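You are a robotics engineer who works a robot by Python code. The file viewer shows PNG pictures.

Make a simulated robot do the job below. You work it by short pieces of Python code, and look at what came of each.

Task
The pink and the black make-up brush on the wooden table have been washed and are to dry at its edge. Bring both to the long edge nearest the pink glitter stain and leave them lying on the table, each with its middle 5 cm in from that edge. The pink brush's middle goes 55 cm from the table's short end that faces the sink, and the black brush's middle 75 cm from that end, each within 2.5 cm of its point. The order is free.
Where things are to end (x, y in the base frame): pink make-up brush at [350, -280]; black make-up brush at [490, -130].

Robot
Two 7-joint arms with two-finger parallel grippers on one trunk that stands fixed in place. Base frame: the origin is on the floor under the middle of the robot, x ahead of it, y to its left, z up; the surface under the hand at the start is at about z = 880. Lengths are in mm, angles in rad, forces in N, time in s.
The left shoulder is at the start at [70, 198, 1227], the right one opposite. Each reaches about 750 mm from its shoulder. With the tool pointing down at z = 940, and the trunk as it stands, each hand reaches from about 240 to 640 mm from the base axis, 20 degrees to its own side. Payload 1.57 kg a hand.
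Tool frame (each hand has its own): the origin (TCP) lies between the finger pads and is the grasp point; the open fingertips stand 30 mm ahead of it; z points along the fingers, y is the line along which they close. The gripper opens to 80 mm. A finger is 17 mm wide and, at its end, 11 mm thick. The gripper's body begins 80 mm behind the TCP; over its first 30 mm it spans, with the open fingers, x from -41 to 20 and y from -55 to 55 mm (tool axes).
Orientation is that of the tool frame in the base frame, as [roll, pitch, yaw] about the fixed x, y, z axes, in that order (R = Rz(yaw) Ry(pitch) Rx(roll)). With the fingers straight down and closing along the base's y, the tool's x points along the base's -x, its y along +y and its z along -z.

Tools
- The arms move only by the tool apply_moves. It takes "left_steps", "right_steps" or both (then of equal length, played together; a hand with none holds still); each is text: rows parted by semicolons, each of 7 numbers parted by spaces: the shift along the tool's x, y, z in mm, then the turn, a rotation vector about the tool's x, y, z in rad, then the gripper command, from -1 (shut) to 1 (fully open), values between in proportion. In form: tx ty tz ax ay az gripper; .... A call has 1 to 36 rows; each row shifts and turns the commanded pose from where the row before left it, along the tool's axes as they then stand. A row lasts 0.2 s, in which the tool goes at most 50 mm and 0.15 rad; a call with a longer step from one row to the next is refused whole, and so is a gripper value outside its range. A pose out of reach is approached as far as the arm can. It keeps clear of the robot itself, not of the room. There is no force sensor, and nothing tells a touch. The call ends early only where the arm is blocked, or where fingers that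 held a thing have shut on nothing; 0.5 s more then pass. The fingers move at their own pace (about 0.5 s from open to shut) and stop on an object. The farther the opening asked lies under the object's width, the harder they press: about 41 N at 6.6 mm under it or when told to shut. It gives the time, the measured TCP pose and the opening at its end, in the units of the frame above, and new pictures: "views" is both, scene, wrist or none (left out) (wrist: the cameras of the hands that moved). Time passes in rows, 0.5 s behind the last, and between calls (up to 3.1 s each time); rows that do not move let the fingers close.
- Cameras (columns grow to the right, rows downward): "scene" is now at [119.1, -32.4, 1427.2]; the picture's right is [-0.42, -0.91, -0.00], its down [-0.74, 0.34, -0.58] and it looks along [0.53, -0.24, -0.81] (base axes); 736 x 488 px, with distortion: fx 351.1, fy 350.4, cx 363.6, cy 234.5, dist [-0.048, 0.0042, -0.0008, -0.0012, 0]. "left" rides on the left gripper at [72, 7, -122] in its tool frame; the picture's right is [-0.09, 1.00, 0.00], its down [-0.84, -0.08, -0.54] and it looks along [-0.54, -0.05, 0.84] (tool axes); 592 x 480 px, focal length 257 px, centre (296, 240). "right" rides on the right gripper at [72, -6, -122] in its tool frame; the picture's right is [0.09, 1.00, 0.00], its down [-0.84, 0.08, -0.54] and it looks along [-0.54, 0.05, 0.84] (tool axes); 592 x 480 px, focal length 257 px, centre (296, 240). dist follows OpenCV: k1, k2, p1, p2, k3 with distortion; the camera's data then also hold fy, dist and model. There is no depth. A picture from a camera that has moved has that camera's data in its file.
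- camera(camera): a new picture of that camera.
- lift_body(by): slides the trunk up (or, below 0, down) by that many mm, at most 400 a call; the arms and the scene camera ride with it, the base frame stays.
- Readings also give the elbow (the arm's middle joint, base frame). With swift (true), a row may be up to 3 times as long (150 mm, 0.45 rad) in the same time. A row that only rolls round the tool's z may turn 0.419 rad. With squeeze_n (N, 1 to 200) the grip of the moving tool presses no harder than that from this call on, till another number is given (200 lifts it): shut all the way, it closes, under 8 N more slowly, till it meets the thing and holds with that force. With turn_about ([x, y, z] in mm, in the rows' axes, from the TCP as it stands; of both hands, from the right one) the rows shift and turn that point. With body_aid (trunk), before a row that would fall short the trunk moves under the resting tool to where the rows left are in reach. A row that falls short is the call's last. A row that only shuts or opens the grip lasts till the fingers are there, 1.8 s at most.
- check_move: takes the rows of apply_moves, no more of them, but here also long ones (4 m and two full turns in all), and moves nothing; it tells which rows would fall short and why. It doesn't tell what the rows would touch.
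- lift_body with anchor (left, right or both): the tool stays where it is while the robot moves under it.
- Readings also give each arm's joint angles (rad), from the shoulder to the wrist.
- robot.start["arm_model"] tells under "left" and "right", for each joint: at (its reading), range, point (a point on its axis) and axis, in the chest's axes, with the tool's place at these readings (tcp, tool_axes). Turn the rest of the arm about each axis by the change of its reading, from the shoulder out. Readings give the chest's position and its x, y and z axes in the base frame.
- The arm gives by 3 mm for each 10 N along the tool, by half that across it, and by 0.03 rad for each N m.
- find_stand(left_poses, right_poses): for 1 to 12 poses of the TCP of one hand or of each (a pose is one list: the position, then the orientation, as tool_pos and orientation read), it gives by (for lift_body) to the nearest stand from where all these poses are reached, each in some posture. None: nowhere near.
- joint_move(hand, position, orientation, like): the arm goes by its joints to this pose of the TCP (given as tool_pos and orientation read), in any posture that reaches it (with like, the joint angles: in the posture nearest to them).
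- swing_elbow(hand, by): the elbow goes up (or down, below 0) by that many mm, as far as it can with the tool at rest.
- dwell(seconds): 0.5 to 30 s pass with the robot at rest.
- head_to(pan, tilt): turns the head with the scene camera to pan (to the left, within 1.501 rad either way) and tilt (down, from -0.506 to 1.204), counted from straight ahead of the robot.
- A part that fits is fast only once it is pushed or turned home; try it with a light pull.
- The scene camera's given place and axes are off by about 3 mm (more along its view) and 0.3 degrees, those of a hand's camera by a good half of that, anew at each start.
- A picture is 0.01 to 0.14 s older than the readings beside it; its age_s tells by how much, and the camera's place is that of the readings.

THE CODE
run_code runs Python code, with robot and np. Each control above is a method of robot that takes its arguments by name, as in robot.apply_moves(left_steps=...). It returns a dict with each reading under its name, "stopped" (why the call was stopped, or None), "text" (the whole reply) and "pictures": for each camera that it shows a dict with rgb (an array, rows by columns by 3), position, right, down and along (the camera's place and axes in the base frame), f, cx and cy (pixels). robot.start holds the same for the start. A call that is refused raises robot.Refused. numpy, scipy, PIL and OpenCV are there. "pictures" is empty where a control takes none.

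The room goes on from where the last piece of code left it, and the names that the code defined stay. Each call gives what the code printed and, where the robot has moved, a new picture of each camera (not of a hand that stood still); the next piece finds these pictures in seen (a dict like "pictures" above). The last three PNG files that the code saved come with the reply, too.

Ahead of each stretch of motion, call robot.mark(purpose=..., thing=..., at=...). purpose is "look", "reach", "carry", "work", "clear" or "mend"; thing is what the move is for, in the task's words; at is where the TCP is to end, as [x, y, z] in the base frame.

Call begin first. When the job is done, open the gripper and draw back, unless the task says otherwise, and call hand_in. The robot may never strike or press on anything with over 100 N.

Request:
begin()

```text
The code runs in /workdir/runs/start0.
clock: 0.0
left_tool_pos: [438.7, -38.5, 1200.4]
left_orientation: [3.141, -0.001, -3.141]
left_finger_gap: 80.0
left_joint angles: [1.836, 0.15, -1.253, 1.47, 1.812, -1.943, 1.407]
left_elbow: [310.3, 211.2, 1302.4]
right_tool_pos: [306.0, -447.0, 1200.5]
right_orientation: [3.141, 0.001, 3.14]
right_finger_gap: 80.2
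right_joint angles: [0.661, 2.11, -0.304, 1.96, 2.131, -1.773, 0.188]
right_elbow: [14.2, -418.1, 1338.0]
trunk travel left (down, up): [-800.0, 140.0]
chest position: [1.8, -1.8, 1226.6]
chest axes: [[1.0, 0.0, -0.002], [0.0, 1.0, 0.0015], [0.002, -0.0015, 1.0]]
head pan, tilt: [-0.429, 0.949]
at 0 s; pictures: scene, right, left
```

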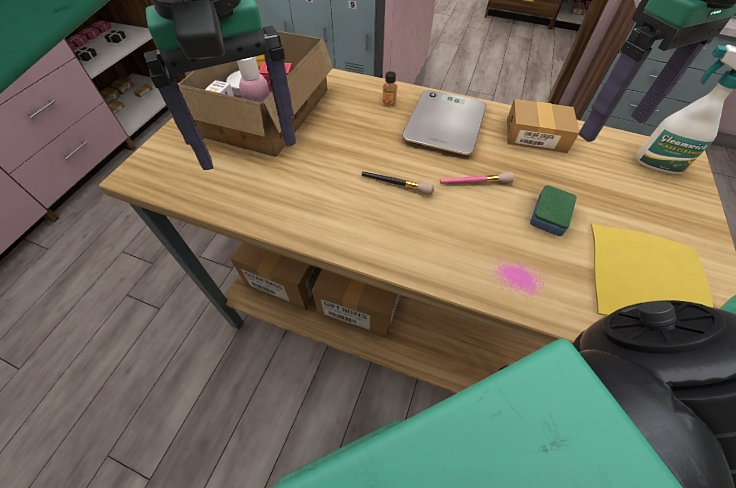

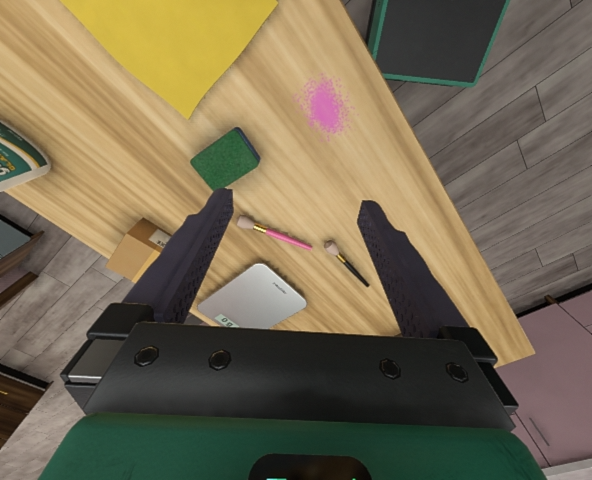

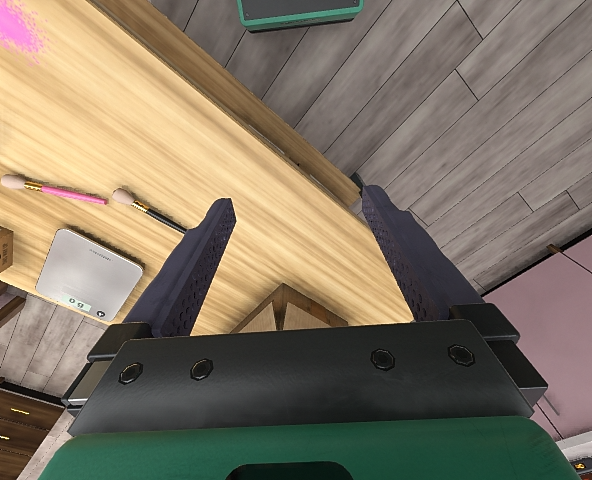

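```python
import cv2, json
from PIL import Image
S=robot.start
print(S.keys())
for k,v in S['pictures'].items():
    print(k,{a:(b if a!='rgb' else b.shape) for a,b in v.items()})
print(S['arm_model'])
print(S['text'])
for k,v in S['pictures'].items():
    Image.fromarray(v['rgb']).resize((v['rgb'].shape[1]*2,v['rgb'].shape[0]*2),Image.LANCZOS).save(f'start_{k}.png')
```

```text
dict_keys(['stopped', 'text', 'clock', 'left_tool_pos', 'left_orientation', 'left_finger_gap', 'left_joint angles', 'left_elbow', 'right_tool_pos', 'right_orientation', 'right_finger_gap', 'right_joint angles', 'right_elbow', 'trunk travel left (down, up)', 'chest position', 'chest axes', 'head pan, tilt', 'pictures', 'arm_model'])
scene {'position': array([ 119.1,  -32.4, 1427.2]), 'right': array([-4.169e-01, -9.090e-01, -5.000e-04]), 'down': array([-0.7401,  0.3397, -0.5804]), 'along': array([ 0.5277, -0.2416, -0.8143]), 'f': 351.1, 'cx': 363.6, 'cy': 234.5, 'fy': 350.4, 'dist': array([-0.048 ,  0.0042, -0.0008, -0.0012,  0.    ]), 'model': 'radial', 'age_s': 0.045, 'rgb': (488, 736, 3)}
right {'position': array([ 233.4, -452.2, 1321.4]), 'right': array([-9.250e-02,  9.957e-01,  7.000e-04]), 'down': array([0.8369, 0.0774, 0.5419]), 'along': array([ 0.5395,  0.0506, -0.8405]), 'f': 257.3, 'cx': 296.0, 'cy': 240.0, 'age_s': 0.024, 'rgb': (480, 592, 3)}
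left {'position': array([ 364.8,  -32.5, 1321.5]), 'right': array([0.0913, 0.9958, 0.0019]), 'down': array([ 0.8372, -0.0777,  0.5414]), 'along': array([ 0.5393, -0.0478, -0.8407]), 'f': 257.3, 'cx': 296.0, 'cy': 240.0, 'age_s': 0.045, 'rgb': (480, 592, 3)}
{'left': {'at': [1.83539, 0.14975, -1.25245, 1.46939, 1.81148, -1.94238, 1.40708], 'range': [[-1.15192, 2.96706], [-0.40143, 2.56563], [-2.56563, 2.56563], [0.03491, 2.51327], [-2.86234, 2.86234], [-2.00713, 2.00713], [-3.00197, 3.00197]], 'point': [[67.5, 135.4, 0.2], [67.5, 200.2, 0.1], [139.0, 211.4, 19.7], [307.3, 211.5, 74.6], [347.3, 134.4, 114.2], [433.1, -34.3, 185.2], [433.3, -34.5, 130.2]], 'axis': [[0.0, -1.0, 0.0015], [-0.2635, 0.0014, 0.9647], [-0.9539, -0.1496, -0.2603], [0.2953, -0.3109, -0.9034], [-0.1505, 0.9186, -0.3653], [-0.9867, -0.1627, -0.0026], [-0.003, 0.002, 1.0]], 'slides': [False, False, False, False, False, False, False], 'tcp': [433.8, -34.8, -24.8], 'tool_axes': [[-1.0, 0.0002, -0.003], [0.0002, 1.0, -0.002], [0.003, -0.002, -1.0]]}, 'right': {'at': [0.66218, 2.1101, -0.30316, 1.96035, 2.13087, -1.77325, 0.18937], 'range': [[-1.15192, 2.96706], [-0.40143, 2.56563], [-2.56563, 2.56563], [0.03491, 2.51327], [-2.86234, 2.86234], [-2.00713, 2.00713], [-3.00197, 3.00197]], 'point': [[67.5, -131.7, 0.6], [67.5, -196.5, 0.7], [43.8, -260.8, 31.1], [13.7, -415.0, 112.8], [102.9, -421.8, 146.0], [300.1, -442.5, 185.6], [300.3, -442.6, 130.6]], 'axis': [[0.0, -1.0, 0.0015], [-0.7874, -0.0009, -0.6164], [-0.3166, -0.8575, 0.4057], [-0.2698, 0.4914, 0.8281], [0.9615, 0.1844, 0.2038], [0.1878, -0.9822, 0.0026], [0.0032, -0.002, -1.0]], 'slides': [False, False, False, False, False, False, False], 'tcp': [300.8, -442.9, -24.4], 'tool_axes': [[-1.0, 0.0004, -0.0032], [0.0004, 1.0, -0.002], [0.0032, -0.002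, -1.0]]}}
clock: 0.0
left_tool_pos: [438.7, -38.5, 1200.4]
left_orientation: [3.141, -0.001, -3.141]
left_finger_gap: 80.0
left_joint angles: [1.836, 0.15, -1.253, 1.47, 1.812, -1.943, 1.407]
left_elbow: [310.3, 211.2, 1302.4]
right_tool_pos: [306.0, -447.0, 1200.5]
right_orientation: [3.141, 0.001, 3.14]
right_finger_gap: 80.2
right_joint angles: [0.661, 2.11, -0.304, 1.96, 2.131, -1.773, 0.188]
right_elbow: [14.2, -418.1, 1338.0]
trunk travel left (down, up): [-800.0, 140.0]
chest position: [1.8, -1.8, 1226.6]
chest axes: [[1.0, 0.0, -0.002], [0.0, 1.0, 0.0015], [0.002, -0.0015, 1.0]]
head pan, tilt: [-0.429, 0.949]
at 0 s; pictures: start_scene.png, start_right.png, start_left.png
```

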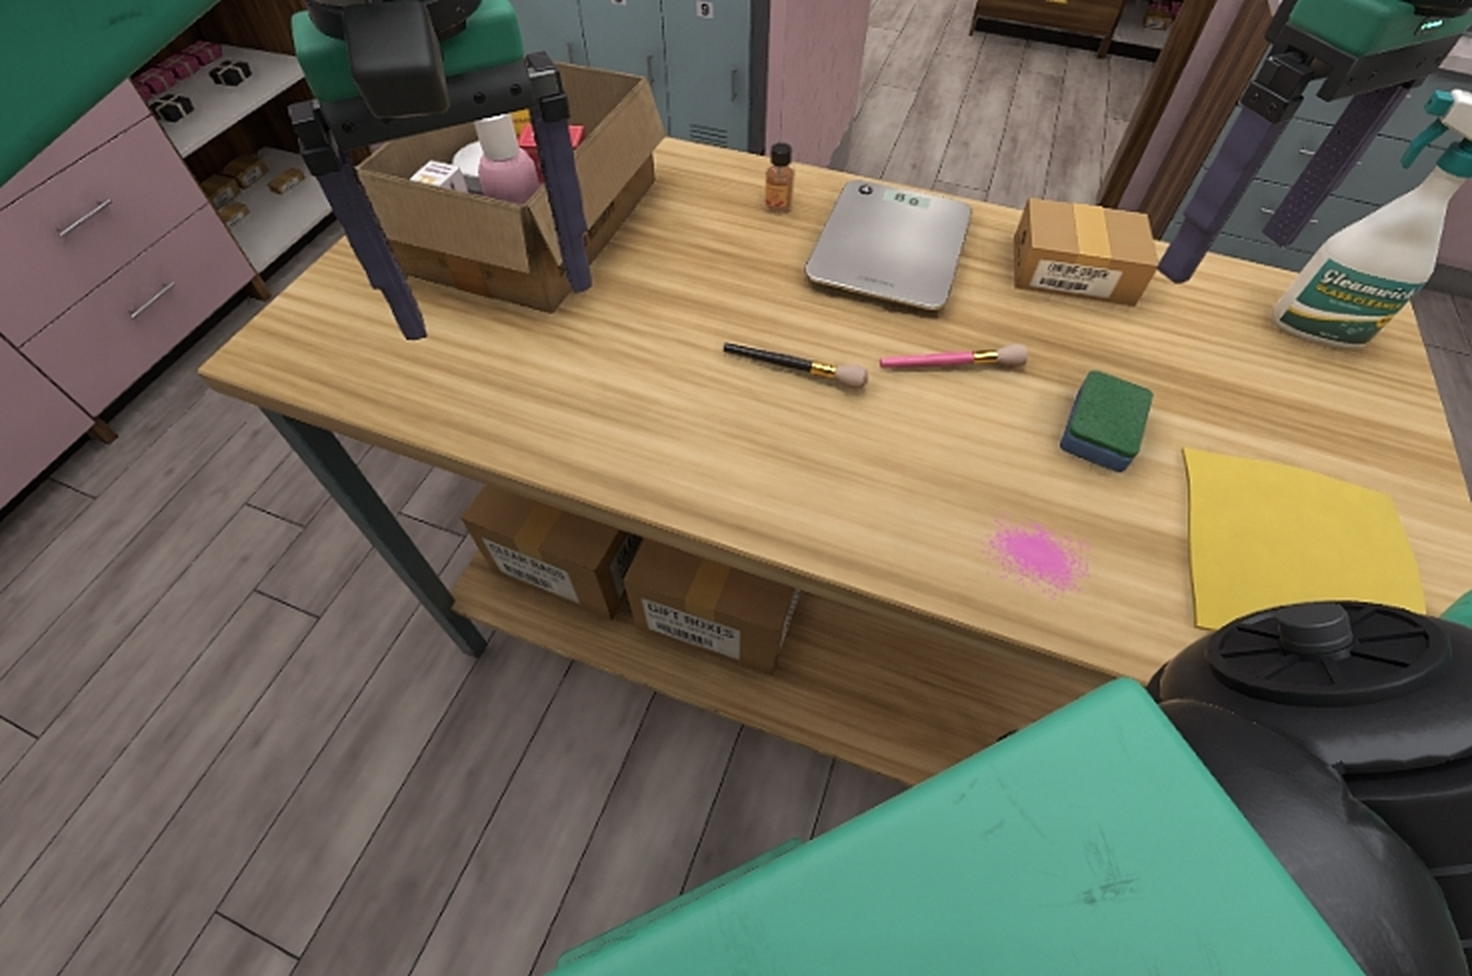

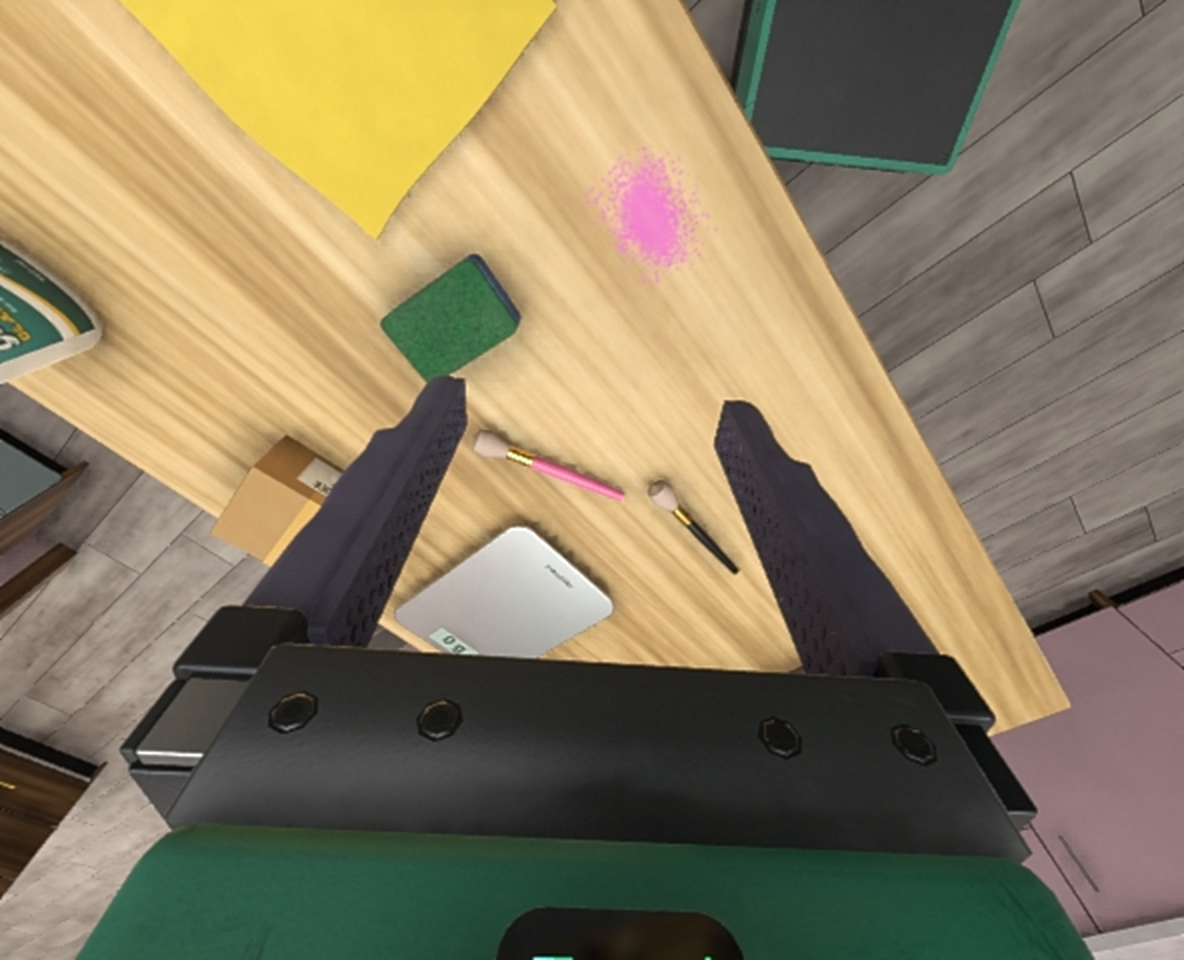

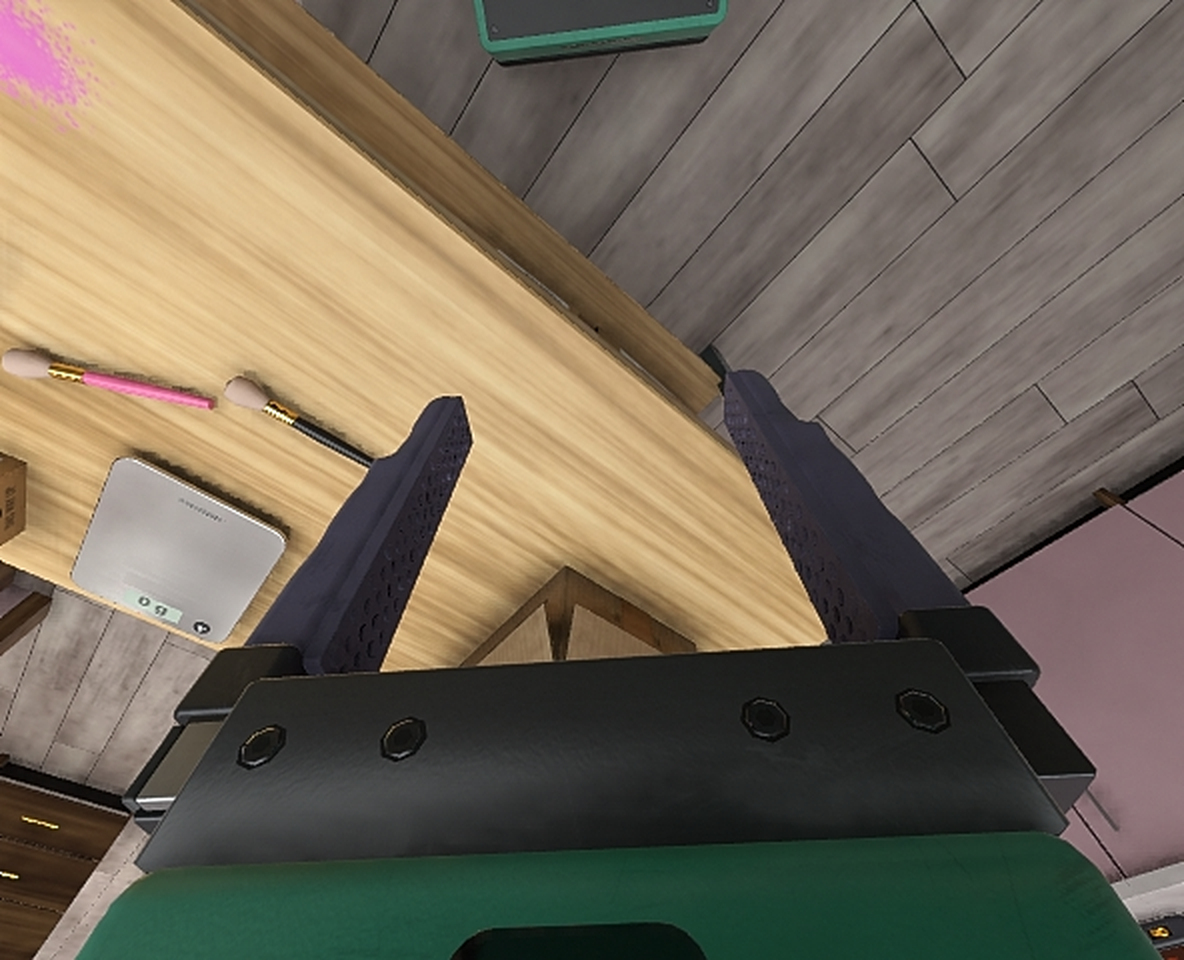

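```python
from scipy.spatial.transform import Rotation as Rot, Slerp
from PIL import ImageDraw
def ray(p,u,v):
    f=p['f']; fy=p.get('fy',f)
    if 'dist' in p:
        K=np.array([[f,0,p['cx']],[0,fy,p['cy']],[0,0,1]])
        x,y=cv2.undistortPoints(np.array([[[u,v]]],float),K,np.array(p['dist'],float))[0,0]
    else:
        x=(u-p['cx'])/f;y=(v-p['cy'])/fy
    d=x*np.array(p['right'])+y*np.array(p['down'])+np.array(p['along'])
    return np.array(p['position']),d/np.linalg.norm(d)
def onz(p,u,v,z):
    o,d=ray(p,u,v); return o+d*(z-o[2])/d[2]
def proj(p,X):
    d=np.array(X,float)-p['position']
    x=d@p['right']/(d@p['along']); y=d@p['down']/(d@p['along'])
    if 'dist' in p:
        k1,k2,p1,p2,k3=p['dist']; r2=x*x+y*y; k=1+k1*r2+k2*r2*r2
        x,y=x*k+2*p1*x*y+p2*(r2+2*x*x), y*k+p1*(r2+2*y*y)+2*p2*x*y
    return np.array([p['cx']+p['f']*x,p['cy']+p.get('fy',p['f'])*y])
def tri(obs):
    A=np.zeros((3,3));b=np.zeros(3)
    for p,u,v in obs:
        o,d=ray(p,u,v);M=np.eye(3)-np.outer(d,d);A+=M;b+=M@o
    X=np.linalg.solve(A,b)
    return X,[np.round(proj(p,X)-[u,v],1) for p,u,v in obs]
def crop(p,x0,y0,x1,y1,s,name,step=10,marks=None):
    im=Image.fromarray(p['rgb']).crop((x0,y0,x1,y1)).resize(((x1-x0)*s,(y1-y0)*s),Image.BICUBIC)
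    d=ImageDraw.Draw(im)
    for x in range((x0//step+1)*step,x1,step):
        d.line([((x-x0+.5)*s,0),((x-x0+.5)*s,8)],fill=(0,0,255)); d.text(((x-x0+.5)*s-8,10),str(x),fill=(0,0,255))
    for y in range((y0//step+1)*step,y1,step):
        d.line([(0,(y-y0+.5)*s),(8,(y-y0+.5)*s)],fill=(0,0,255)); d.text((10,(y-y0+.5)*s-5),str(y),fill=(0,0,255))
    if marks is not None:
        for X in marks:
            u,v=proj(p,X); U=(u-x0+.5)*s;V=(v-y0+.5)*s
            d.line([(U-6,V),(U+6,V)],fill=(0,255,255));d.line([(U,V-6),(U,V+6)],fill=(0,255,255))
    im.save(name)
P0=S['pictures']
crop(P0['scene'],350,150,530,220,8,'a.png')
crop(P0['right'],225,200,385,300,8,'b.png')
crop(P0['left'],0,160,200,250,7,'c.png')
```

```text
at 0 s; pictures: a.png, b.png, c.png
```

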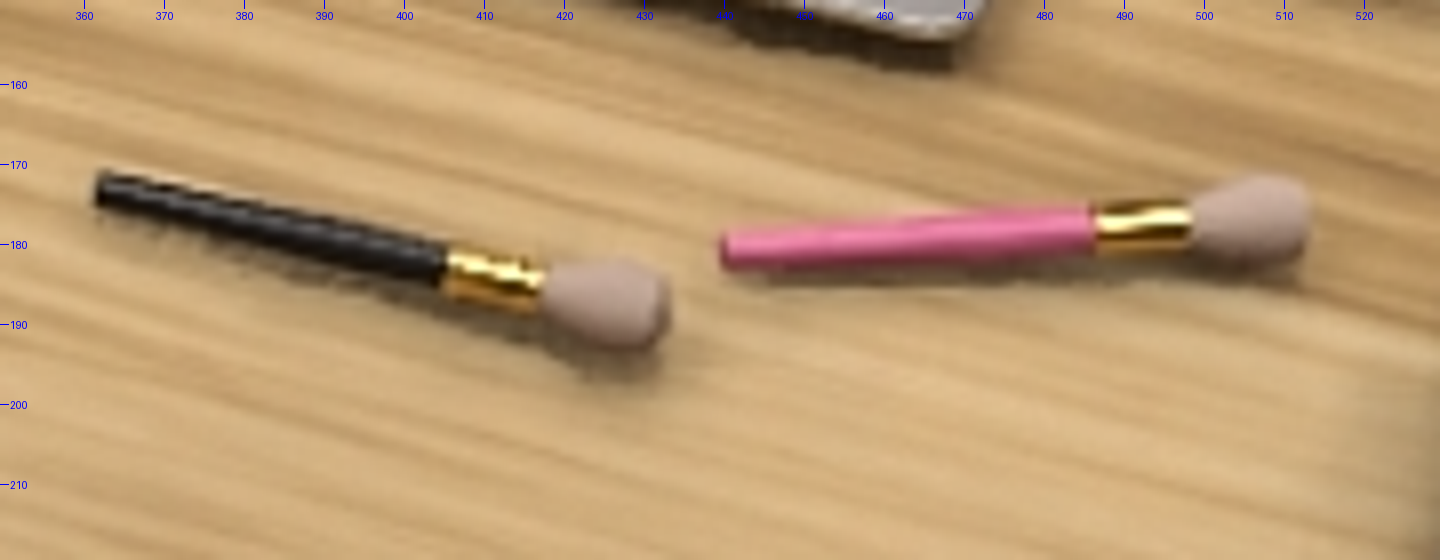

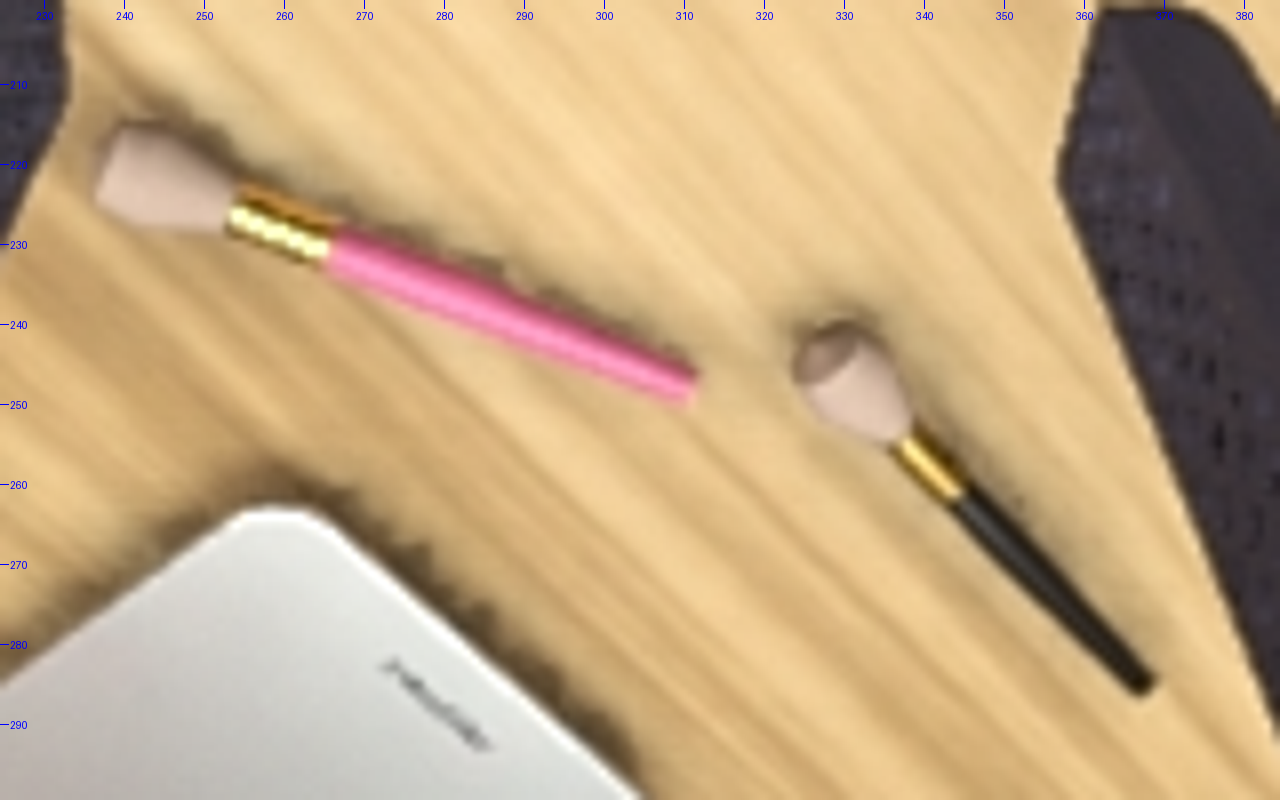

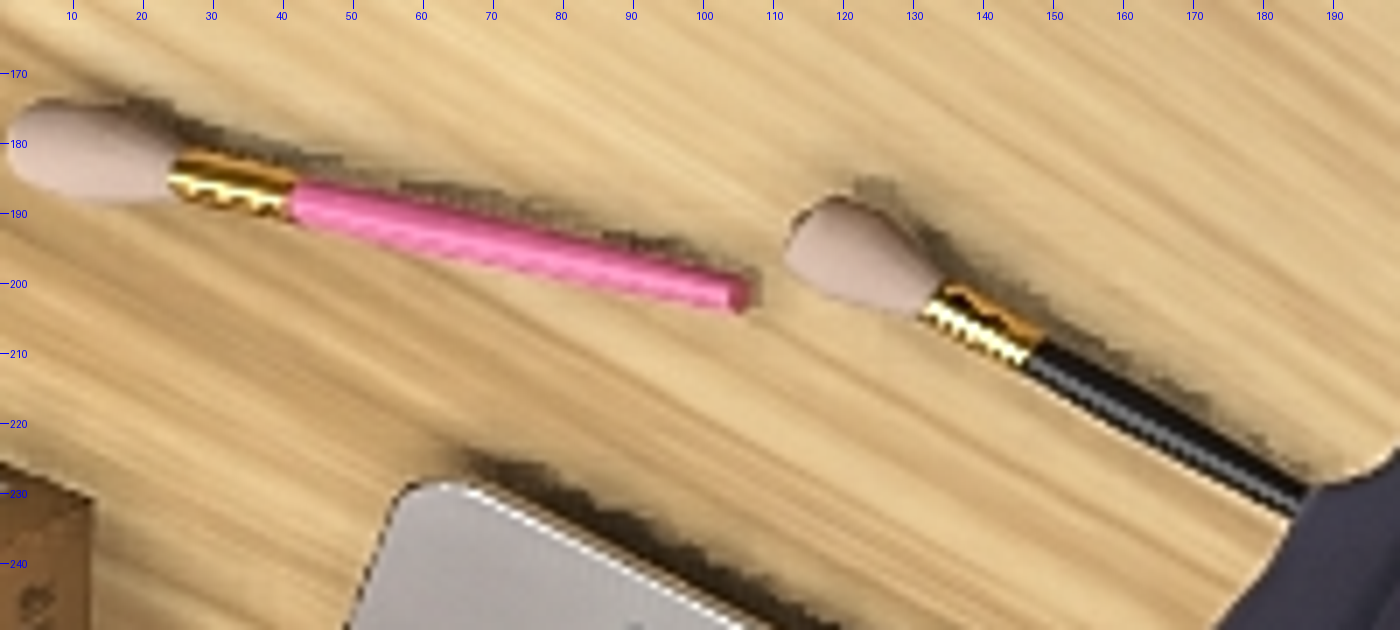

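```python
s,r,l=P0['scene'],P0['right'],P0['left']
np.set_printoptions(precision=1,suppress=True)
pts={
'pink_end':[(s,439.6,181),(r,311.3,248.2),(l,105,202)],
'pink_fer':[(s,486.3,178),(r,265.8,230.3),(l,41.5,188)],
'pink_neck':[(s,498.3,177.4),(r,253.2,225.4),(l,24.3,184)],
'pink_tip':[(s,513,176.7),(r,237.5,219.7),(l,2.5,179)],
'blk_end':[(s,361.8,173),(r,368,285.3)],
'blk_fer':[(s,405.3,183.3),(r,344.6,261.3),(l,147.3,210.2)],
'blk_neck':[(s,417,186),(r,337.3,254),(l,132.5,202.3)],
'blk_tip':[(s,432,189),(r,327.7,244),(l,113.5,192)],
'corner':[(s,99,186.3),(r,535,353)],
'cloth':[(s,591.3,223.5),(r,189,119.3)],
'stain':[(s,519,278),(r,324.5,105)],
}
T={}
for k,o in pts.items():
    X,e=tri(o);T[k]=X;print(k,X,e,[onz(p,u,v,888) for p,u,v in o])
print('edge')
for u,v in [(99,186.3),(300,254),(560,338),(333,69),(707,152),(735,243)]: print(onz(s,u,v,880))
for u,v in [(341,0),(535,353)]: print(onz(r,u,v,880))
# top-down map
def ortho(p,z,x0,x1,y0,y1,res):
    xs=np.arange(x1,x0,-res);ys=np.arange(y1,y0,-res)
    XX,YY=np.meshgrid(xs,ys,indexing='ij')
    X=np.stack([XX,YY,np.full_like(XX,z)],-1).reshape(-1,3)
    uv=proj(p,X)
    return cv2.remap(p['rgb'],uv[0].reshape(XX.shape).astype('f4'),uv[1].reshape(XX.shape).astype('f4'),cv2.INTER_CUBIC)
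for n,p in [('a',s),('b',r)]:
    im=Image.fromarray(ortho(p,880,-150.,1300.,-1200.,400.,1.3));d=ImageDraw.Draw(im)
    for x,y in [(350,-280),(490,-130),(0,0),(70,198),(70,-198)]:
        U=(400-y)/1.3;V=(1300-x)/1.3;d.ellipse([U-19,V-19,U+19,V+19],outline=(255,0,0))
    im.save(n+'.png')
```

```text
pink_end [ 526.  -394.1  891.9] [array([-0.5, -0.1]), array([-0.3,  0. ]), array([-0.4, -0.4])] [array([ 528.2, -397.5,  888. ]), array([ 528.6, -393.1,  888. ]), array([ 528.4, -397.1,  888. ])]
pink_fer [ 489.1 -486.7  896.5] [array([-0.4, -0.2]), array([-0.2, -0.2]), array([-0.3, -0.3])] [array([ 494.2, -494.4,  888. ]), array([ 494.5, -487. ,  888. ]), array([ 492.2, -495.6,  888. ])]
pink_neck [ 479.5 -510.6  897.5] [array([-0.4, -0.3]), array([-0.2, -0.4]), array([-0.3, -0.2])] [array([ 484.9, -519.4,  888. ]), array([ 485.8, -511.6,  888. ]), array([ 482.4, -521. ,  888. ])]
pink_tip [ 467.6 -539.2  899.6] [array([-0.5, -0.6]), array([-0.1, -0.9]), array([-0.3, -0. ])] [array([ 473.3, -550.3,  888. ]), array([ 476. , -541.4,  888. ]), array([ 470.4, -552.6,  888. ])]
blk_end [ 613.9 -254.9  892.8] [array([0. , 0.1]), array([-0. ,  0.1])] [array([ 618.6, -257. ,  888. ]), array([ 618. , -252.7,  888. ])]
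blk_fer [ 547.4 -322.   896.7] [array([-0.8, -0.5]), array([-0.2, -0.7]), array([-0.6, -0.1])] [array([ 552.6, -327.7,  888. ]), array([ 555.6, -318.7,  888. ]), array([ 551.5, -326.9,  888. ])]
blk_neck [ 529.6 -340.5  897.9] [array([-0.4, -0.5]), array([-0.1, -0.7]), array([-0.2, -0. ])] [array([ 535.5, -346.4,  888. ]), array([ 538.1, -337.5,  888. ]), array([ 533.6, -347.4,  888. ])]
blk_tip [ 507.4 -363.7  899.2] [array([-0.1, -0.2]), array([-0. , -0.3]), array([-0.,  0.])] [array([ 515.1, -370.6,  888. ]), array([ 515.3, -361.3,  888. ]), array([ 511.1, -372.5,  888. ])]
corner [821.5 271.6 889.2] [array([-0.2, -0.4]), array([-0.1, -0.3])] [array([821.7, 271.9, 888. ]), array([824.7, 274.7, 888. ])]
cloth [ 305.5 -610.1  889.4] [array([-0.4, -0.3]), array([-0.2, -0.7])] [array([ 305. , -611.8,  888. ]), array([ 306.8, -610.4,  888. ])]
stain [ 269.9 -404.9  882.1] [array([0.6, 0.6]), array([0.1, 1. ])] [array([ 269.7, -400.6,  888. ]), array([ 268.1, -405.9,  888. ])]
edge
[832.1 276.4 880. ]
[482.4 -69.8 880. ]
[ 155.4 -396.6  880. ]
[1053.  -362.1  880. ]
[  347.6 -1062.1   880. ]
[ 145.3 -858.2  880. ]
[ 149.  -402.2  880. ]
[835.6 288.1 880. ]
at 0 s; pictures: a.png, b.png
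```

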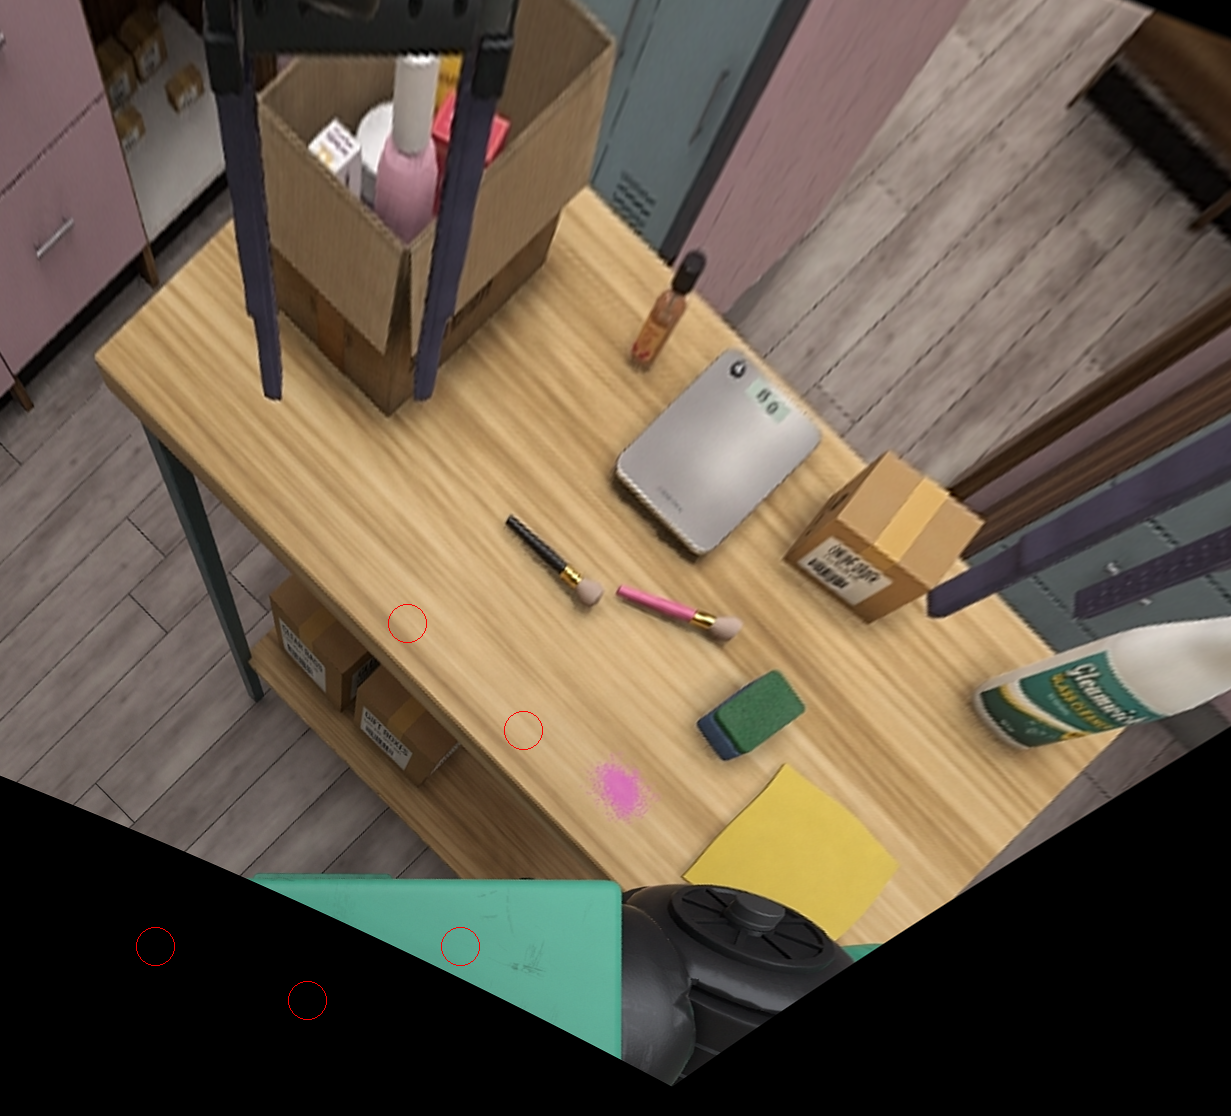

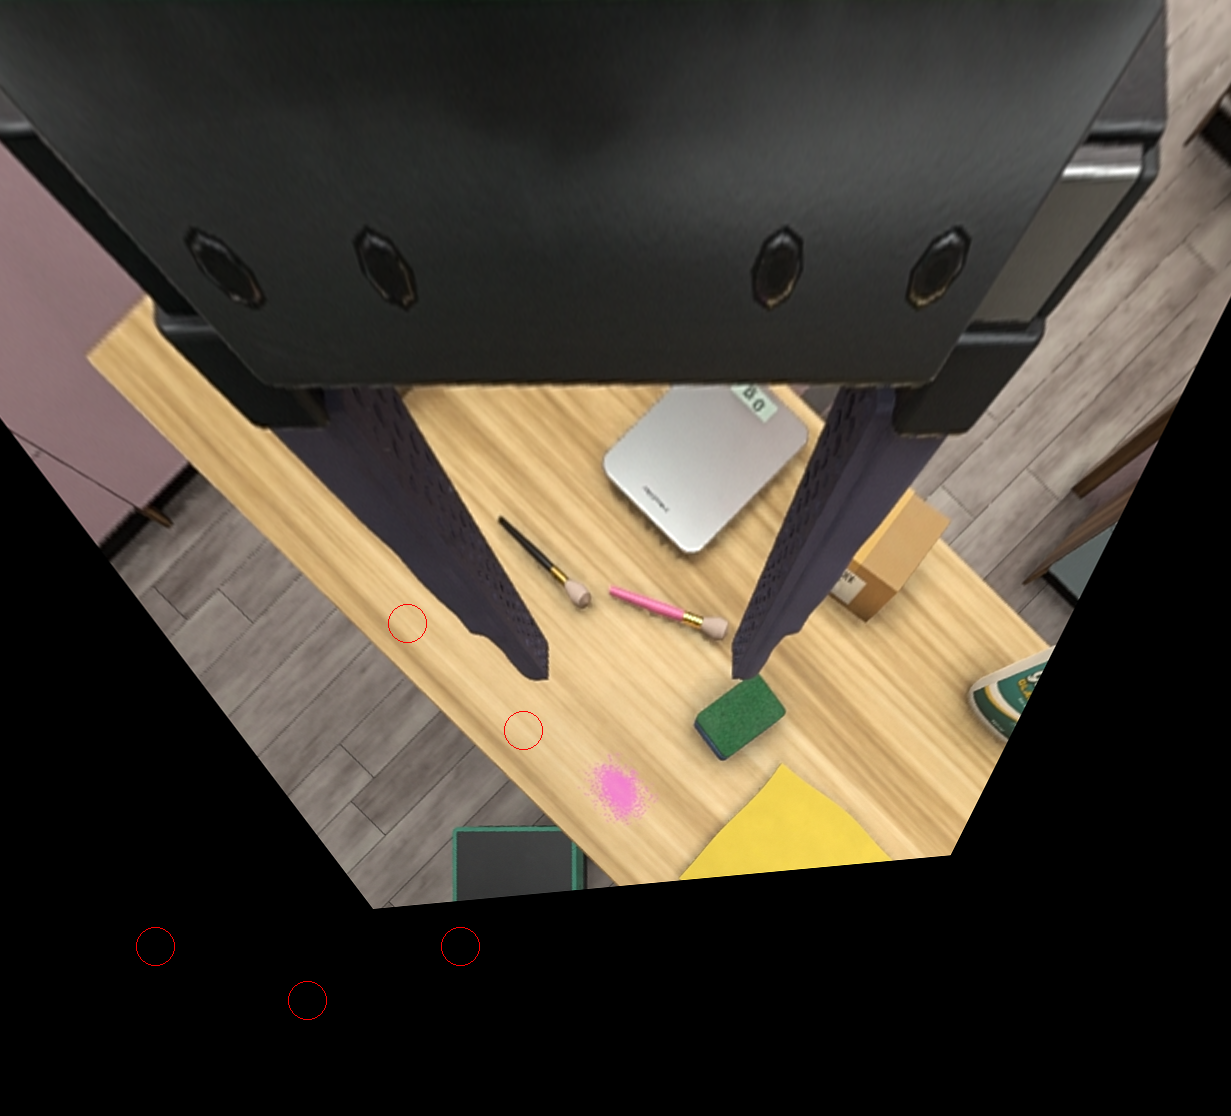

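```python
def hp(im):
    g=im.astype('f4')[...,1]; return cv2.GaussianBlur(g,(0,0),1.5)-cv2.GaussianBlur(g,(0,0),8)
def sweep(p,q,box,zs=np.arange(876,898,.5)):
    c=[]
    for z in zs:
        a=hp(ortho(p,z,*box,1.));b=hp(ortho(q,z,*box,1.)); c.append(np.corrcoef(a.ravel(),b.ravel())[0,1])
    return zs[np.argmax(c)],round(max(c),2)
for box in [(250.,340.,-450.,-350.),(350.,480.,-420.,-250.)]:
    print(box,sweep(s,r,box),sweep(s,l,box),sweep(r,l,box))
ZT=887.5
E=np.array([onz(s,u,v,ZT) for u,v in [(99,186.3),(300,254),(560,338)]]+[onz(r,u,v,ZT) for u,v in [(341,0),(535,353)]])
print(E, E[:,0]-E[:,1])
F=np.array([onz(s,u,v,ZT) for u,v in [(707,152),(735,243)]]);print(F,F[:,0]+F[:,1])

def Rdown(a):  # fingers down, turned by a about the vertical from the start pose
    return Rot.from_euler('z',a)*Rot.from_matrix(np.diag([-1.,1,-1]))
def pose(st,h): return np.array(st[h+'_tool_pos'],float),Rot.from_euler('xyz',st[h+'_orientation'])
def g(mm): return mm/40.-1
def bez(C,t):
    C=[np.array(c,float) for c in C]
    while len(C)>1: C=[(1-t)*a+t*b for a,b in zip(C[:-1],C[1:])]
    return C[0]
def path(p0,R0,C,R1,n,g0,g1,rspan=(0,1)):
    tt=np.linspace(0,1,400);Q=np.array([bez([p0]+list(C),t) for t in tt])
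    L=np.r_[0,np.cumsum(np.linalg.norm(np.diff(Q,axis=0),axis=1))]
    sl=Slerp([0,1],Rot.concatenate([R0,R1]));out=[]
    for i in range(1,n+1):
        e=(1-np.cos(np.pi*i/n))/2
        p=np.array([np.interp(e*L[-1],L,Q[:,k]) for k in range(3)])
        er=np.clip((e-rspan[0])/(rspan[1]-rspan[0]),0,1)
        out.append((p,sl(er),g0+(g1-g0)*e))
    return out
def rows(p0,R0,W):
    o=[]
    for p,R,gr in W:
        d=R0.inv().apply(p-p0);a=(R0.inv()*R).as_rotvec()
        o.append(' '.join(f'{x:.2f}' for x in d)+' '+' '.join(f'{x:.5f}' for x in a)+f' {gr:.3f}');p0,R0=p,R
    return '; '.join(o)
pm=(T['pink_end']+T['pink_tip'])/2; bm=(T['blk_end']+T['blk_tip'])/2
dp=T['pink_end']-T['pink_tip']; db=T['blk_end']-T['blk_tip']
ap=np.arctan2(dp[1],dp[0]); ab=np.arctan2(db[1],db[0])
print(pm,np.degrees(ap),np.linalg.norm(dp),bm,np.degrees(ab),np.linalg.norm(db))
p0,R0=pose(S,'right')
a45=np.pi/4
W=[(np.r_[pm[:2],975],Rdown(ap),0),(np.r_[pm[:2],920],Rdown(ap),0),(np.r_[pm[:2],975],Rdown(ap),0),
(np.r_[348,-277,975],Rdown(a45),0),(np.r_[348,-277,920],Rdown(a45),0),(np.r_[348,-277,975],Rdown(a45),0),
(np.r_[bm[:2],975],Rdown(ab),0),(np.r_[bm[:2],920],Rdown(ab),0),(np.r_[bm[:2],975],Rdown(ab),0),
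(np.r_[489,-132,975],Rdown(a45),0),(np.r_[489,-132,920],Rdown(a45),0),(np.r_[489,-132,1020],Rdown(a45),0)]
print(robot.check_move(right_steps=rows(p0,R0,W))['text'])
pl,Rl=pose(S,'left')
print(robot.check_move(left_steps=rows(pl,Rl,[(pl+[0,150,0],Rl,1)]))['text'])
```

```text
(250.0, 340.0, -450.0, -350.0) (np.float64(883.5), np.float64(0.97)) (np.float64(885.0), np.float64(0.11)) (np.float64(882.0), np.float64(0.12))
(350.0, 480.0, -420.0, -250.0) (np.float64(881.0), np.float64(0.28)) (np.float64(891.0), np.float64(0.95)) (np.float64(877.0), np.float64(0.28))
[[ 822.3  272.2  887.5]
 [ 477.4  -69.3  887.5]
 [ 154.9 -391.6  887.5]
 [ 150.4 -403.   887.5]
 [ 825.4  275.6  887.5]] [550.2 546.7 546.5 553.5 549.8]
[[  344.5 -1048.    887.5]
 [  144.9  -846.9   887.5]] [-703.5 -702. ]
[ 496.8 -466.6  895.8] 68.07444745532261 156.61071490550276 [ 560.6 -309.3  896. ] 45.633295721471015 152.39337433319818
right hand would fall short: row 10, 11, 12 (row 10: the arm would meet the other arm; short by 27.0 mm and 0.0 rad; another posture of the arm reaches the last pose; with body_aid the robot looks for a place from which the rows are in reach)
every row is in reach
at 0 s; pictures: scene
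```

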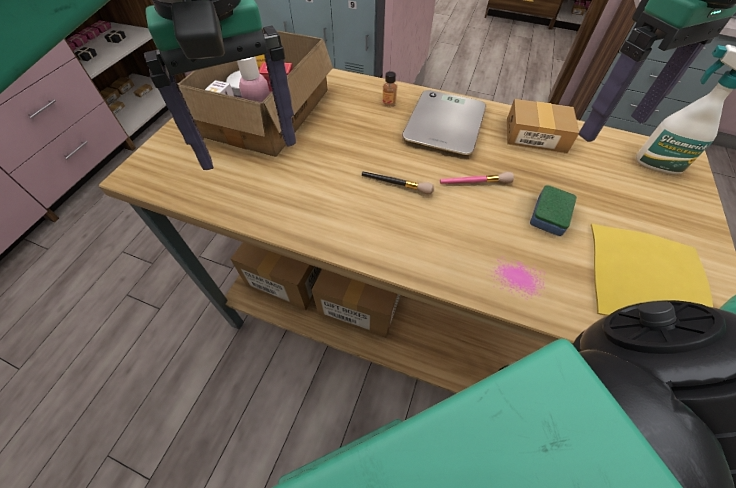

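```python
WL=[(pl+[0,140,0],Rl,1)]*12
print(robot.check_move(left_steps=rows(pl,Rl,WL),right_steps=rows(p0,R0,W))['text'])
up=dp/np.linalg.norm(dp); ub=db/np.linalg.norm(db)
gp=pm-6*up   # a little toward the head, where the weight is
pre=np.r_[gp[:2],975]
W1=path(p0,R0,[np.r_[gp[:2],1090],pre],Rdown(ap),12,1,g(44),rspan=(0,.95))
L1=path(pl,Rl,[pl+[0,140,0]],Rl,12,1,1)
print(rows(p0,R0,W1).replace('; ','\n'))
print(robot.check_move(left_steps=rows(pl,Rl,L1),right_steps=rows(p0,R0,W1))['text'])
```

```text
every row is in reach
-4.49 -0.59 2.65 -0.00000 0.00002 -0.02134 0.985
-13.04 -2.01 7.92 -0.00000 0.00006 -0.06255 0.940
-20.21 -4.42 13.09 -0.00001 0.00010 -0.09951 0.868
-25.01 -8.15 18.05 -0.00001 0.00013 -0.12968 0.775
-26.55 -12.65 22.68 -0.00001 0.00016 -0.15102 0.666
-24.45 -16.58 26.75 -0.00001 0.00017 -0.16206 0.550
-19.19 -18.17 29.81 -0.00001 0.00017 -0.16206 0.434
-12.33 -16.19 31.03 -0.00001 0.00016 -0.15102 0.325
-6.04 -11.06 29.26 -0.00001 0.00013 -0.12968 0.232
-2.03 -5.22 23.80 -0.00001 0.00010 -0.09951 0.160
-0.38 -1.37 15.31 -0.00000 0.00002 -0.02127 0.115
-0.02 -0.10 5.25 0.00000 0.00000 0.00000 0.100
every row is in reach
at 0 s; pictures: scene
```

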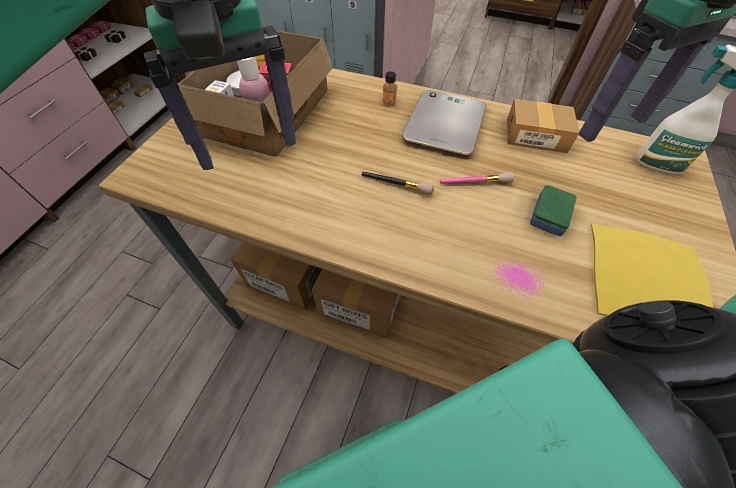

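```python
W1=path(p0,R0,[np.r_[gp[:2],1090],pre],Rdown(ap),13,1,g(44))
L1=path(pl,Rl,[pl+[0,140,0]],Rl,13,1,1)
robot.mark(purpose='reach',thing='pink make-up brush',at=pre.tolist())
st=robot.apply_moves(left_steps=rows(pl,Rl,L1),right_steps=rows(p0,R0,W1))
print(st['text'],pre)
```

```text
clock: 4.0
left_tool_pos: [438.7, 102.4, 1202.1]
left_orientation: [3.141, -0.001, -3.141]
left_finger_gap: 80.0
left_joint angles: [2.021, 0.654, -1.47, 1.785, 2.012, -1.848, 1.213]
left_elbow: [262.4, 331.1, 1319.7]
right_tool_pos: [494.0, -470.6, 974.0]
right_orientation: [-3.142, 0.0, -1.951]
right_finger_gap: 43.0
right_joint angles: [-1.08, 2.194, 0.6, 1.199, 2.068, -1.18, -1.178]
right_elbow: [219.2, -392.8, 1279.9]
left joints allow a turn about the tool's z of: [4.189, -2.269]
right joints allow a turn about the tool's z of: [4.363, -1.745]
trunk travel left (down, up): [-800.0, 140.0]
chest position: [3.0, -1.9, 1226.3]
chest axes: [[1.0, 0.0, -0.0027], [0.0, 1.0, 0.0008], [0.0027, -0.0008, 1.0]]
head pan, tilt: [-0.429, 0.949] [ 494.6 -472.2  975. ]
at 4 s; pictures: scene, right, left
```

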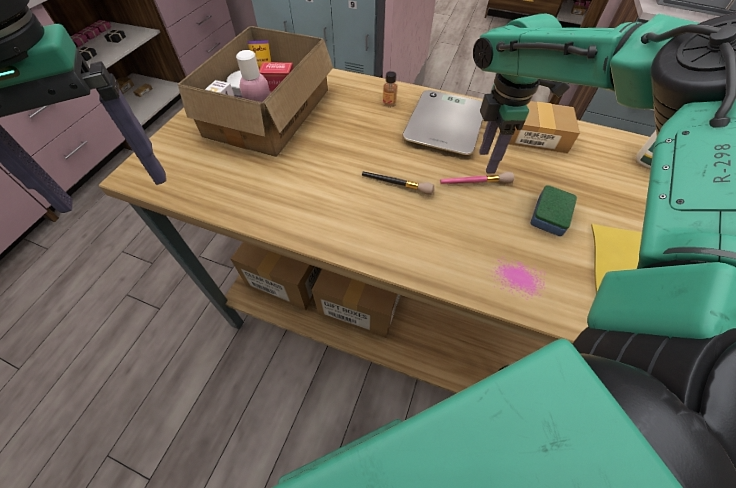

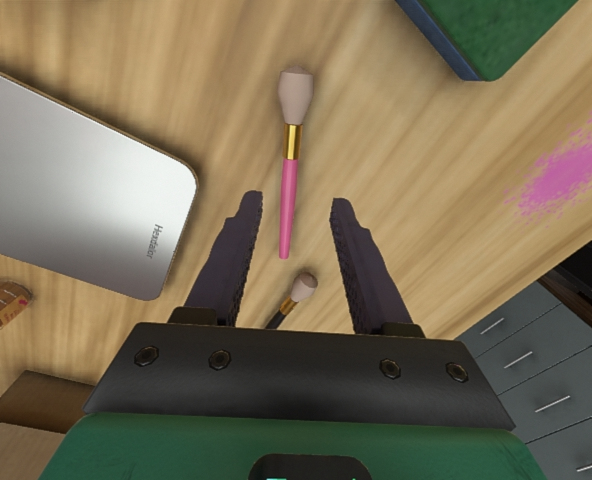

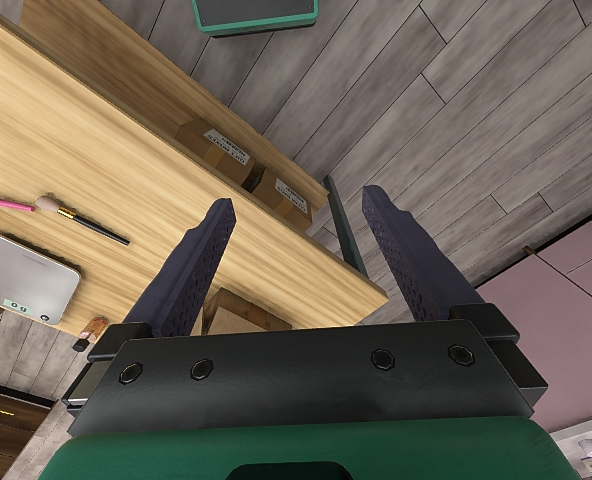

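```python
P1=dict(seen); r1=P1['right']; l1=P1['left']; s1=P1['scene']
crop(r1,240,55,350,340,4,'a.png',marks=[T[k] for k in T if k[:3] in('pin','blk')])
crop(r1,265,110,320,175,14,'b.png',step=5)
for box in [(420.,470.,-470.,-410.),(270.,340.,-450.,-380.),(330.,420.,-470.,-400.),(500.,560.,-600.,-520.)]:
    print(box,sweep(r,r1,box),sweep(s,r1,box),sweep(l,r1,box))
```

```text
(420.0, 470.0, -470.0, -410.0) (np.float64(877.5), np.float64(0.05)) (np.float64(880.5), np.float64(0.11)) (np.float64(879.5), np.float64(0.09))
(270.0, 340.0, -450.0, -380.0) (np.float64(880.0), np.float64(0.97)) (np.float64(881.5), np.float64(0.96)) (np.float64(880.5), np.float64(0.13))
(330.0, 420.0, -470.0, -400.0) (np.float64(878.5), np.float64(0.96)) (np.float64(880.5), np.float64(0.97)) (np.float64(879.0), np.float64(0.27))
(500.0, 560.0, -600.0, -520.0) (np.float64(876.0), np.float64(0.01)) (np.float64(879.5), np.float64(0.33)) (np.float64(882.5), np.float64(0.57))
at 4 s; pictures: a.png, b.png
```

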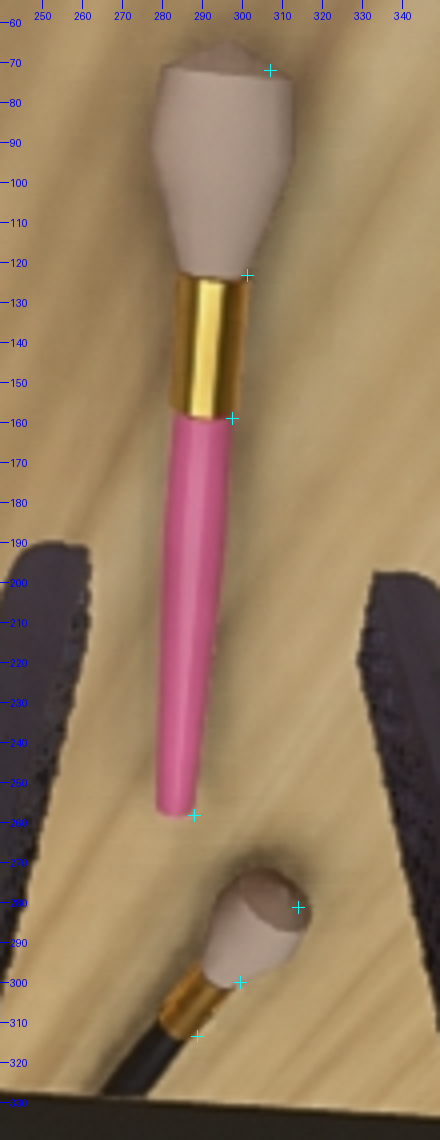

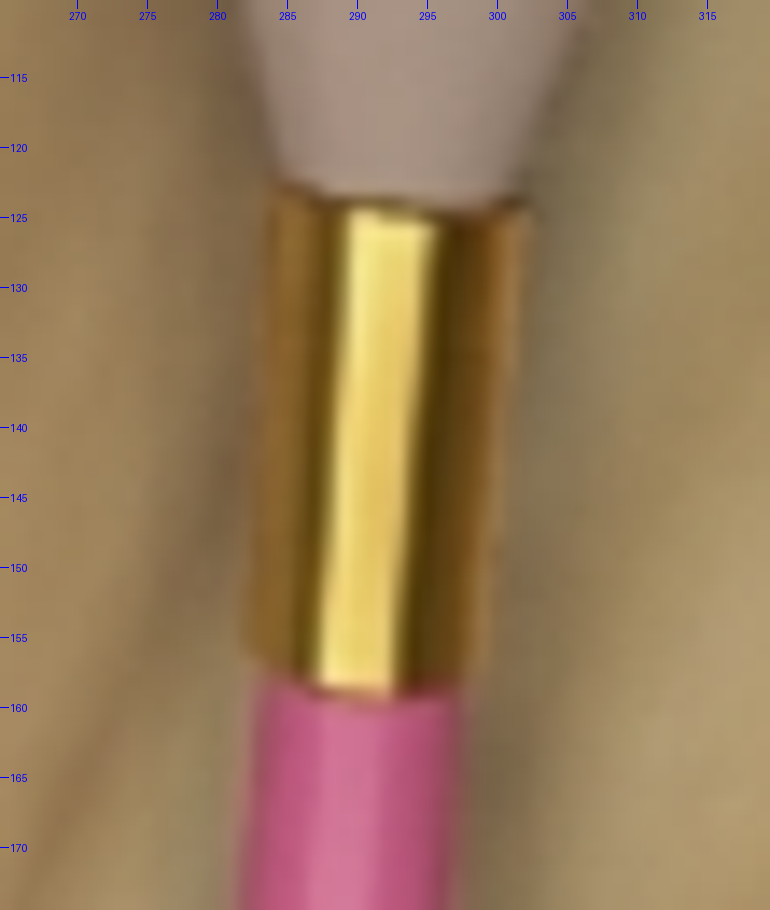

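```python
pts['pink_end']+= [(r1,283.2,256.2)]
pts['pink_fer']+= [(r1,290.2,157.7)]
pts['pink_neck']+= [(r1,293.0,123.2)]
pts['pink_tip']+= [(r1,296.3,71.7)]
pts['blk_tip']+= [(r1,307.5,279.3)]
pts['blk_neck']+= [(r1,294.3,297)]
pts['blk_fer']+= [(r1,283.8,309.7)]
for k in pts:
    if k[:3] in('pin','blk'):
        o=[x for x in pts[k] if x[0] is r or x[0] is r1]
        print(k,tri(pts[k]), tri(o)[0] if len(o)>1 else '')
crop(l1,0,180,150,260,9,'a.png')
crop(l1,360,275,420,320,14,'b.png',step=5)
crop(r,505,330,560,375,14,'c.png',step=5)
print({k:v for k,v in r1.items() if k!='rgb'})
```

```text
pink_end (array([ 528.4, -395.5,  889.3]), [array([-0.7, -0.2]), array([-1.2,  0.2]), array([0.4, 0.2]), array([2.3, 0. ])]) [ 532.  -392.3  883.3]
pink_fer (array([ 491.6, -488.5,  893.8]), [array([-0.7, -0.3]), array([-1. ,  0.2]), array([0.9, 0.5]), array([ 3.8, -0.8])]) [ 495.3 -487.   886.9]
pink_neck (array([ 482. , -512.2,  895. ]), [array([-0.8, -0.4]), array([-0.9,  0. ]), array([1. , 0.7]), array([ 4.3, -1.7])]) [ 485.6 -511.3  888.5]
pink_tip (array([ 470.5, -541.5,  896.3]), [array([-1.1, -0.7]), array([-1. , -0.5]), array([1.5, 1.1]), array([ 5.4, -2.2])]) [ 474.3 -541.1  890.9]
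blk_end (array([ 613.9, -254.9,  892.8]), [array([0. , 0.1]), array([-0. ,  0.1])]) 
blk_fer (array([ 550.7, -323.7,  892.7]), [array([-1. , -0.4]), array([-1.6, -0.7]), array([0.2, 0.6]), array([2.1, 0.8])]) [ 555.6 -318.7  886.7]
blk_neck (array([ 532.4, -342.1,  894.5]), [array([-0.7, -0.5]), array([-1.3, -0.6]), array([0.7, 0.7]), array([2.3, 0.5])]) [ 536.6 -338.1  889.4]
blk_tip (array([ 510.4, -365.2,  896.1]), [array([-0.5, -0.4]), array([-1.1,  0.1]), array([1., 1.]), array([ 3.3, -0.4])]) [ 514.4 -361.4  890.5]
{'position': array([ 474.4, -540.1, 1097.8]), 'right': array([-1. ,  0.3, -0. ]), 'down': array([0.2, 0.8, 0.5]), 'along': array([ 0.2,  0.5, -0.8]), 'f': 257.3, 'cx': 296.0, 'cy': 240.0, 'age_s': 0.037}
at 4 s; pictures: a.png, b.png, c.png
```

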